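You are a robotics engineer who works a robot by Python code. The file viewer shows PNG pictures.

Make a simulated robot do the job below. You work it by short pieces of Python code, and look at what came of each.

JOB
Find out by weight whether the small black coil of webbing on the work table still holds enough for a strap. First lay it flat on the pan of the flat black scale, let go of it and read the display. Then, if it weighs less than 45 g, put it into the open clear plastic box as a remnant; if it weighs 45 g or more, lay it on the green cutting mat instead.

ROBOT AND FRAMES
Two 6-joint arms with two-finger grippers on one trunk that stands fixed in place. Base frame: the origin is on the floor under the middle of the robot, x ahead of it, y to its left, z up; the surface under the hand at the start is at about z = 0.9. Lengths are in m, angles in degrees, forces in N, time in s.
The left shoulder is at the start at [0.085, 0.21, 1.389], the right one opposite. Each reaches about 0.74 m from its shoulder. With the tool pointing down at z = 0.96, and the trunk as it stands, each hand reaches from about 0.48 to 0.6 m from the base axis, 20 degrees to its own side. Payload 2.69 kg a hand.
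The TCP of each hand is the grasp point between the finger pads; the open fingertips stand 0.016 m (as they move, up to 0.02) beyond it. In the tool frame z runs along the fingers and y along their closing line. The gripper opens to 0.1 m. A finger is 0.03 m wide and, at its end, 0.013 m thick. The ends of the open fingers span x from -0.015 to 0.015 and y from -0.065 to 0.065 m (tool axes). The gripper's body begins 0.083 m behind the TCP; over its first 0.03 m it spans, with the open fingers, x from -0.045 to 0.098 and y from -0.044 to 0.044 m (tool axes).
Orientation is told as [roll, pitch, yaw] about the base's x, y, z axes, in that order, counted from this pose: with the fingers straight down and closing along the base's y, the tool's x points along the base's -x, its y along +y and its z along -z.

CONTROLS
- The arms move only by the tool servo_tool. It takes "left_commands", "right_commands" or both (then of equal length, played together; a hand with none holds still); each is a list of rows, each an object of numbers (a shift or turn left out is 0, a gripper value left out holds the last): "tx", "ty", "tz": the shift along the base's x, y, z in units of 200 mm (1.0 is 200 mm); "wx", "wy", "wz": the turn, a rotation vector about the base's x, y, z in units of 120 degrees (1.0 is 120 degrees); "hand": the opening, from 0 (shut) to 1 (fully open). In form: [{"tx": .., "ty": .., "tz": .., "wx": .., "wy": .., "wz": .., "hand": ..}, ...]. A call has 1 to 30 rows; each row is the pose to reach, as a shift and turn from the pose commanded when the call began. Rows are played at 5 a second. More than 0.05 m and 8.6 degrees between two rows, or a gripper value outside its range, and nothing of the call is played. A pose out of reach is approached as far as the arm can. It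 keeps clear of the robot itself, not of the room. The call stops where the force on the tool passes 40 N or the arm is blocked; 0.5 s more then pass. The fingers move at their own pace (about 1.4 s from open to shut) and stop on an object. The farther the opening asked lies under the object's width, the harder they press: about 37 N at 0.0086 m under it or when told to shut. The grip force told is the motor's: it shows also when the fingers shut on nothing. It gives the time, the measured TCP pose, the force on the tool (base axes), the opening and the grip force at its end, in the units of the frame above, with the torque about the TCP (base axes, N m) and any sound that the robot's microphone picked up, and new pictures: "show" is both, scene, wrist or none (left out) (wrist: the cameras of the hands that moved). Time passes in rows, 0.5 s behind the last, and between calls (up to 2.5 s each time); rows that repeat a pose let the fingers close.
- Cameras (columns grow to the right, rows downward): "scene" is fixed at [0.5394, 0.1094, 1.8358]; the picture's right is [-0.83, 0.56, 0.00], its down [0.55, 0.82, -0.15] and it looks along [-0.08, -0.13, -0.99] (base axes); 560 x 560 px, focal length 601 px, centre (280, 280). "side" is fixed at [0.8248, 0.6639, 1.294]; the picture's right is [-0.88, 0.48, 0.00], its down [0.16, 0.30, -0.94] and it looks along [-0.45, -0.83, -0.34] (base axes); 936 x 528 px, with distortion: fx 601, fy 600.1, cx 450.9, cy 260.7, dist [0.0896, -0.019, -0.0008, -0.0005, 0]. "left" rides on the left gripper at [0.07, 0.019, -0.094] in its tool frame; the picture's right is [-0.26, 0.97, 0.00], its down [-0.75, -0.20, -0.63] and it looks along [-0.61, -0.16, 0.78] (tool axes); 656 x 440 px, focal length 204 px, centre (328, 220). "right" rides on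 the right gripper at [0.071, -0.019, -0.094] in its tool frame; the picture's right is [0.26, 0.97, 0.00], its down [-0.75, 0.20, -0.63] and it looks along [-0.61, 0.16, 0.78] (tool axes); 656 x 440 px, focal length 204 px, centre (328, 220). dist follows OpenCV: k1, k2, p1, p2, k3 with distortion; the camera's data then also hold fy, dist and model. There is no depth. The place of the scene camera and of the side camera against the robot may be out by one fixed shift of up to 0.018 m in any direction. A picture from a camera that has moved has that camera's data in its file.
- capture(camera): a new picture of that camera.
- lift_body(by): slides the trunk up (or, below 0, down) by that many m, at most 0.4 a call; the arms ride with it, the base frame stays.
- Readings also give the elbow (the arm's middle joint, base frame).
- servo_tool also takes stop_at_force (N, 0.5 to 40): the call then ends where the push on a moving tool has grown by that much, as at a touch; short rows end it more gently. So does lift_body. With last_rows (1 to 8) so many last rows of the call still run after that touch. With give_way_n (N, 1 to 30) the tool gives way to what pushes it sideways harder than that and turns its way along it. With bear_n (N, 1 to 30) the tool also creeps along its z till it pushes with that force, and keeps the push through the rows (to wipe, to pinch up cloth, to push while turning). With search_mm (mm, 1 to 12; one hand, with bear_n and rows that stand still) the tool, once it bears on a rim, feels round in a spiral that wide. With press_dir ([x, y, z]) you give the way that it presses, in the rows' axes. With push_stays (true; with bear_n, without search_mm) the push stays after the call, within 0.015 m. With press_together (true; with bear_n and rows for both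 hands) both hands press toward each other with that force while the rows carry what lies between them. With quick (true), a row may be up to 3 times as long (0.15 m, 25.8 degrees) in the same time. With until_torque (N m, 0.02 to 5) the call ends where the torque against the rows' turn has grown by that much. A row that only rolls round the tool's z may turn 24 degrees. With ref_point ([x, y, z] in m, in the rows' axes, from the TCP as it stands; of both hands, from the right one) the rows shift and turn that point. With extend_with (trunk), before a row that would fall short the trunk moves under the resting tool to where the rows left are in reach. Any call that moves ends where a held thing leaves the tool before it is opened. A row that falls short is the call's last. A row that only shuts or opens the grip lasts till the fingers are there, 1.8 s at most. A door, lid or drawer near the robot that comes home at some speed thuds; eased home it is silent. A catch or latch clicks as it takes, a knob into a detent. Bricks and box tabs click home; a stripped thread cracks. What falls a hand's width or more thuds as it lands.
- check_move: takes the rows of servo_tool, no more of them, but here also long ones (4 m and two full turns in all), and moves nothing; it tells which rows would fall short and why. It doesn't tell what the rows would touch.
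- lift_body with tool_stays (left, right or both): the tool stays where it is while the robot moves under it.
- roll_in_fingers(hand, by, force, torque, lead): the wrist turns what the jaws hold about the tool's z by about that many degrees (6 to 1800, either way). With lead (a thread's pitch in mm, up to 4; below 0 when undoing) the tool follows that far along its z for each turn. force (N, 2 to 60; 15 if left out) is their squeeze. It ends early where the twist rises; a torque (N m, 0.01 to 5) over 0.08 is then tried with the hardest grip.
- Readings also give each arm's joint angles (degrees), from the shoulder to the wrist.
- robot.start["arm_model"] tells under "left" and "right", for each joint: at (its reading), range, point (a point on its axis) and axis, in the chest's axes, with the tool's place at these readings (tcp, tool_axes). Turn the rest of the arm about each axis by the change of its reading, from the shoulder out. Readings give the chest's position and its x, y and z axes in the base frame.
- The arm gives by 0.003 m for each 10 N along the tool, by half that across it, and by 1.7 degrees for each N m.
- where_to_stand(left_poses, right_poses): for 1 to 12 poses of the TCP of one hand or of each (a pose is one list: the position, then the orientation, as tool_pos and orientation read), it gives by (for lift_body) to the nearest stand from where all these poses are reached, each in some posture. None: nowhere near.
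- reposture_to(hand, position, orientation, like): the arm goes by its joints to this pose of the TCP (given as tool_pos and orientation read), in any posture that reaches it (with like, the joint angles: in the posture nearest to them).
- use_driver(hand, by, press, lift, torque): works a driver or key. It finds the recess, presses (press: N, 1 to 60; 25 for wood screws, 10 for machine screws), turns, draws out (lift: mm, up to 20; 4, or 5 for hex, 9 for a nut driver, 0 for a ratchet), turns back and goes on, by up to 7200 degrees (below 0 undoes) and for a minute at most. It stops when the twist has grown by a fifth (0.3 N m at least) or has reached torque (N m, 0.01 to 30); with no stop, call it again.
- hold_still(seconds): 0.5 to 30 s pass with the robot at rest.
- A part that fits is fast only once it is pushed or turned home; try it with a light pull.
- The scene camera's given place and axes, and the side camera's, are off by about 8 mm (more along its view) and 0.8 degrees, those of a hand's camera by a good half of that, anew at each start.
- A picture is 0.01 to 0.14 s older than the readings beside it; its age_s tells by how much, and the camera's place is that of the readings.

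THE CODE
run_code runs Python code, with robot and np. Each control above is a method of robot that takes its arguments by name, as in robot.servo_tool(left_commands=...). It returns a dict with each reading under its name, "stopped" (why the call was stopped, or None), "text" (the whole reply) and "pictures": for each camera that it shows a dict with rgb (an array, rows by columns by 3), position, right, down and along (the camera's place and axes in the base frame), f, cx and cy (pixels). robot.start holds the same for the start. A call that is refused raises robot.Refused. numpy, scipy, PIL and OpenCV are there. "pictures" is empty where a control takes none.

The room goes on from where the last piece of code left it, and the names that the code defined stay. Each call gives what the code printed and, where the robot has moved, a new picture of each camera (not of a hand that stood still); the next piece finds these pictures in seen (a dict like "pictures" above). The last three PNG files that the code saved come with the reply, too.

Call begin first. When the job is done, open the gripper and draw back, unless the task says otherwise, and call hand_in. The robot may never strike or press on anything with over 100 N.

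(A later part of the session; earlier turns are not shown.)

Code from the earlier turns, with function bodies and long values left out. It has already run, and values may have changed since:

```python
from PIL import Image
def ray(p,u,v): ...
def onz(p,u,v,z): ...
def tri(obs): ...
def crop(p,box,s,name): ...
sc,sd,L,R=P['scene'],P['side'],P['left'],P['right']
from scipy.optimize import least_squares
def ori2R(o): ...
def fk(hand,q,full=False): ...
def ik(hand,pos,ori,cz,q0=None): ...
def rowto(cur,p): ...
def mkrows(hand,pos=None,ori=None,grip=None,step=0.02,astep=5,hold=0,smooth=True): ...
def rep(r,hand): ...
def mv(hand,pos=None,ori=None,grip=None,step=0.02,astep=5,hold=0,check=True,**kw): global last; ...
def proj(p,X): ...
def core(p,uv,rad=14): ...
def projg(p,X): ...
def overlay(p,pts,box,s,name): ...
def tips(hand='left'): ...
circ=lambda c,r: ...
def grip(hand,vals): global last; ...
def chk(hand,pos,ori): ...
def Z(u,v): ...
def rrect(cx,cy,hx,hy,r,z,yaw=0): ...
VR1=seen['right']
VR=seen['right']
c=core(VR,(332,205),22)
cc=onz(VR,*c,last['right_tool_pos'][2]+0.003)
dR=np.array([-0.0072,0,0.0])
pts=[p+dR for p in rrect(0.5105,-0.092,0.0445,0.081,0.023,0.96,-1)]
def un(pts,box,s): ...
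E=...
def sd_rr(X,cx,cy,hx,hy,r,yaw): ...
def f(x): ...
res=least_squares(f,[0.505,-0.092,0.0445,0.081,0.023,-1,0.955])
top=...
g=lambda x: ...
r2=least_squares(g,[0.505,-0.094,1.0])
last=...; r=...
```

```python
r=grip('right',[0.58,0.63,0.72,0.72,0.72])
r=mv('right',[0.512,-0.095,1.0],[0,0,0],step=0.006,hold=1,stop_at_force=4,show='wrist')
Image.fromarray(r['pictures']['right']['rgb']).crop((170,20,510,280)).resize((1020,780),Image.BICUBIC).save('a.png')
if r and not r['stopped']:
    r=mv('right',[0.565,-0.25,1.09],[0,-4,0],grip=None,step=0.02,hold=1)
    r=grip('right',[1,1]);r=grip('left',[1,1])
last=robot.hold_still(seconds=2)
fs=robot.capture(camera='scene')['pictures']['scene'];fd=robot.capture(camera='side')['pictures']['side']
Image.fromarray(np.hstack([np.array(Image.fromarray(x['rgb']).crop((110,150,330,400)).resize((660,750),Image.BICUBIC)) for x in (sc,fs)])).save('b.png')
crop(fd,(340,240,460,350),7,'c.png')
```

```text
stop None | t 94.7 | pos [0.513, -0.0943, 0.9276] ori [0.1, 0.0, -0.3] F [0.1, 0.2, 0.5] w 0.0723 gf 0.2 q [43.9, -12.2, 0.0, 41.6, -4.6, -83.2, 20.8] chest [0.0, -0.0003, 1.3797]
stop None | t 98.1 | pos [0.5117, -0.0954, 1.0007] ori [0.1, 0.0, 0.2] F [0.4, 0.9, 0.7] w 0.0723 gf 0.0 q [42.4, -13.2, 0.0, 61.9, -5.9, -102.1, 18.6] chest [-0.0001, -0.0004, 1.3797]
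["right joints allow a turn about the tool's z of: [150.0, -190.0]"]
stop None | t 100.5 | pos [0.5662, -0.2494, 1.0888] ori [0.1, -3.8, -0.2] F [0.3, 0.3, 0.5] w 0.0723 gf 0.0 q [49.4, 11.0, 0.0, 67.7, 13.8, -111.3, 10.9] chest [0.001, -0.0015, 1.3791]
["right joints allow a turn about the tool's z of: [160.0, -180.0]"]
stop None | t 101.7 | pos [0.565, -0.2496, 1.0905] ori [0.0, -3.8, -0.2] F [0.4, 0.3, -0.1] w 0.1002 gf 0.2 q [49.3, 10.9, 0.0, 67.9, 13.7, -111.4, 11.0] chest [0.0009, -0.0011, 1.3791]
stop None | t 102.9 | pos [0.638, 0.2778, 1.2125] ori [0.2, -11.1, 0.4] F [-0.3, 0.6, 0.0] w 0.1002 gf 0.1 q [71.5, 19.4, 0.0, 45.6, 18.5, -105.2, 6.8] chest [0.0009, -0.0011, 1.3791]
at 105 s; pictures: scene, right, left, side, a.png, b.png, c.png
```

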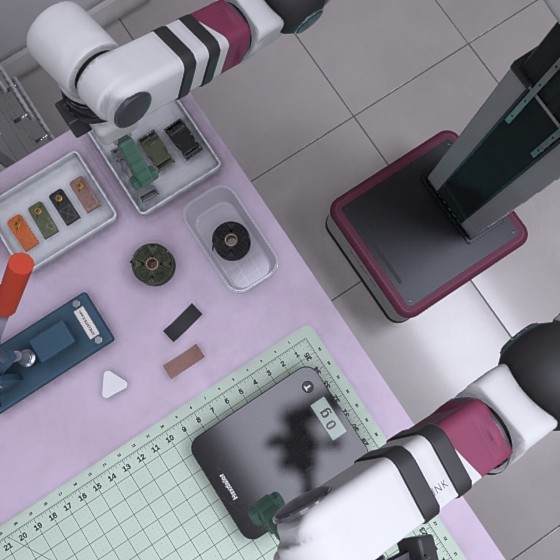

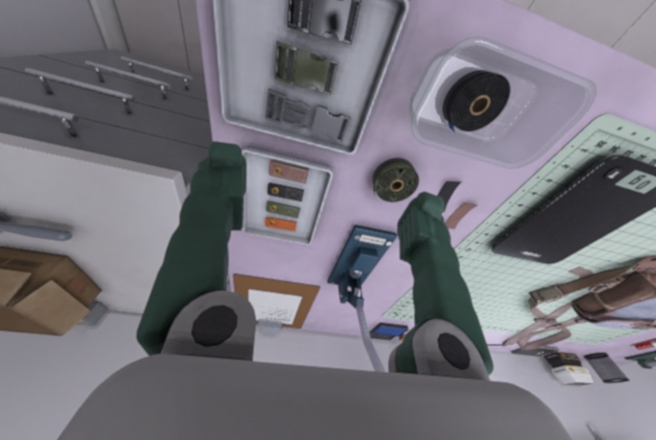

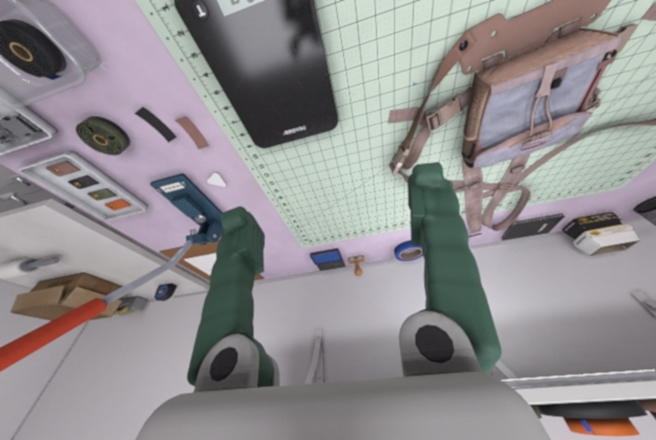

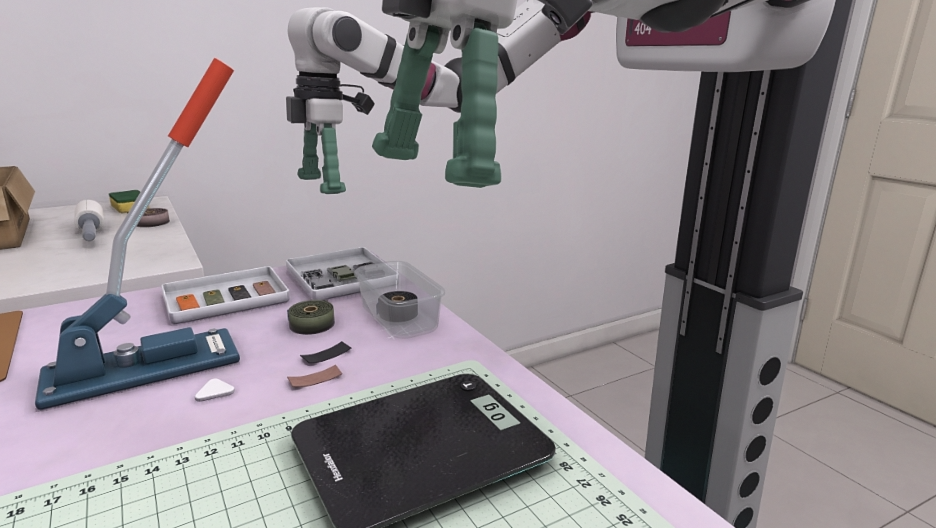

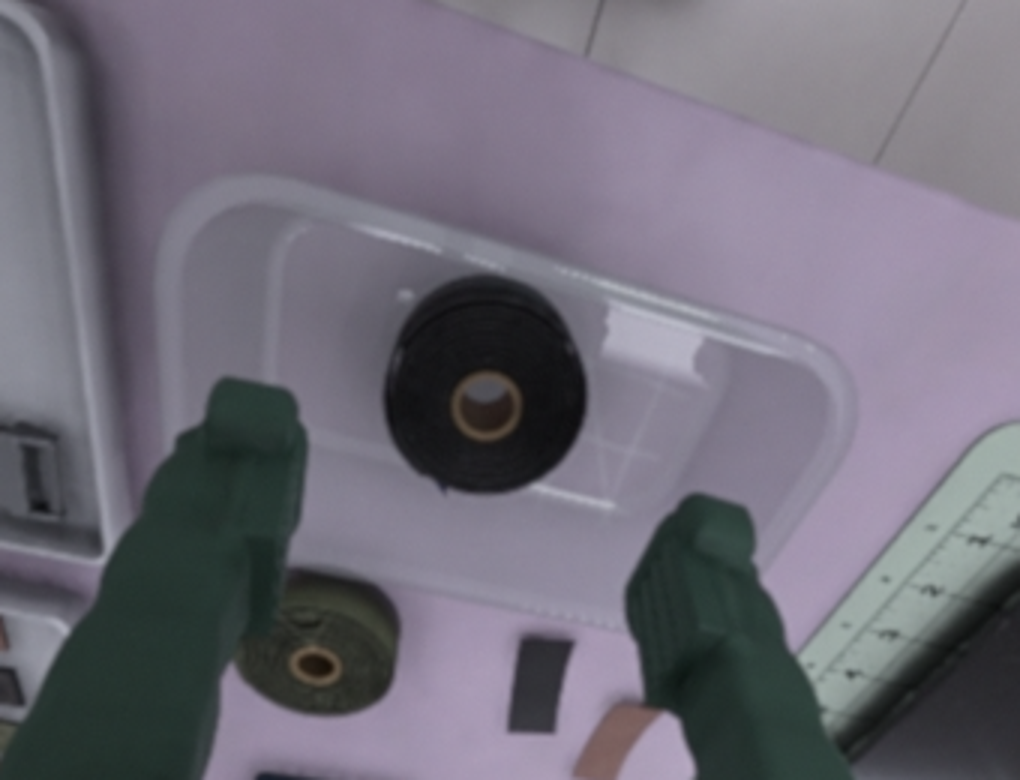

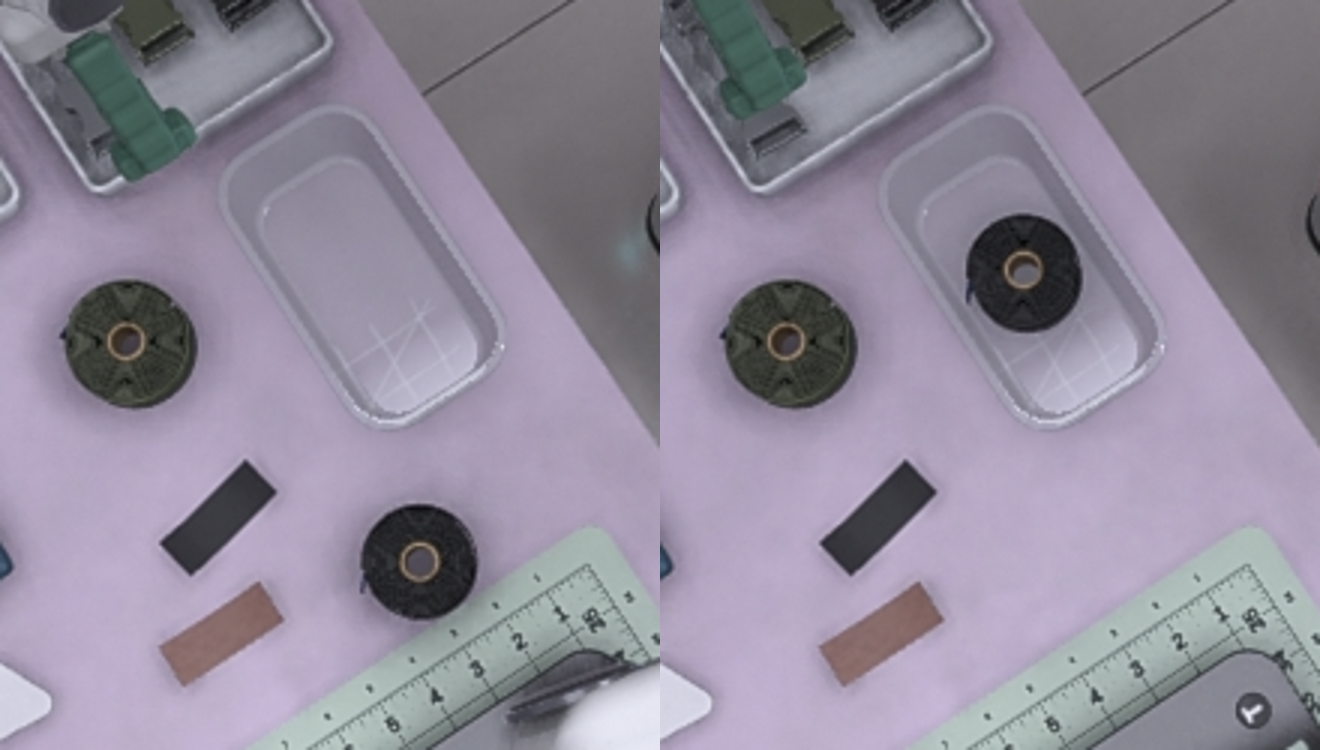

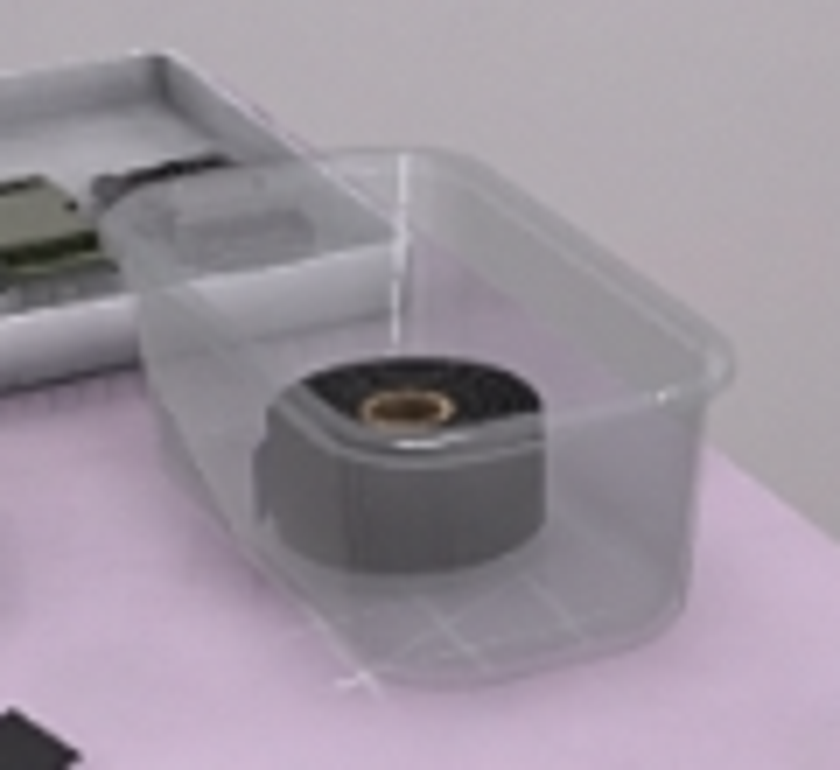

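Request:
hand_in()

```text
Handed in.
```

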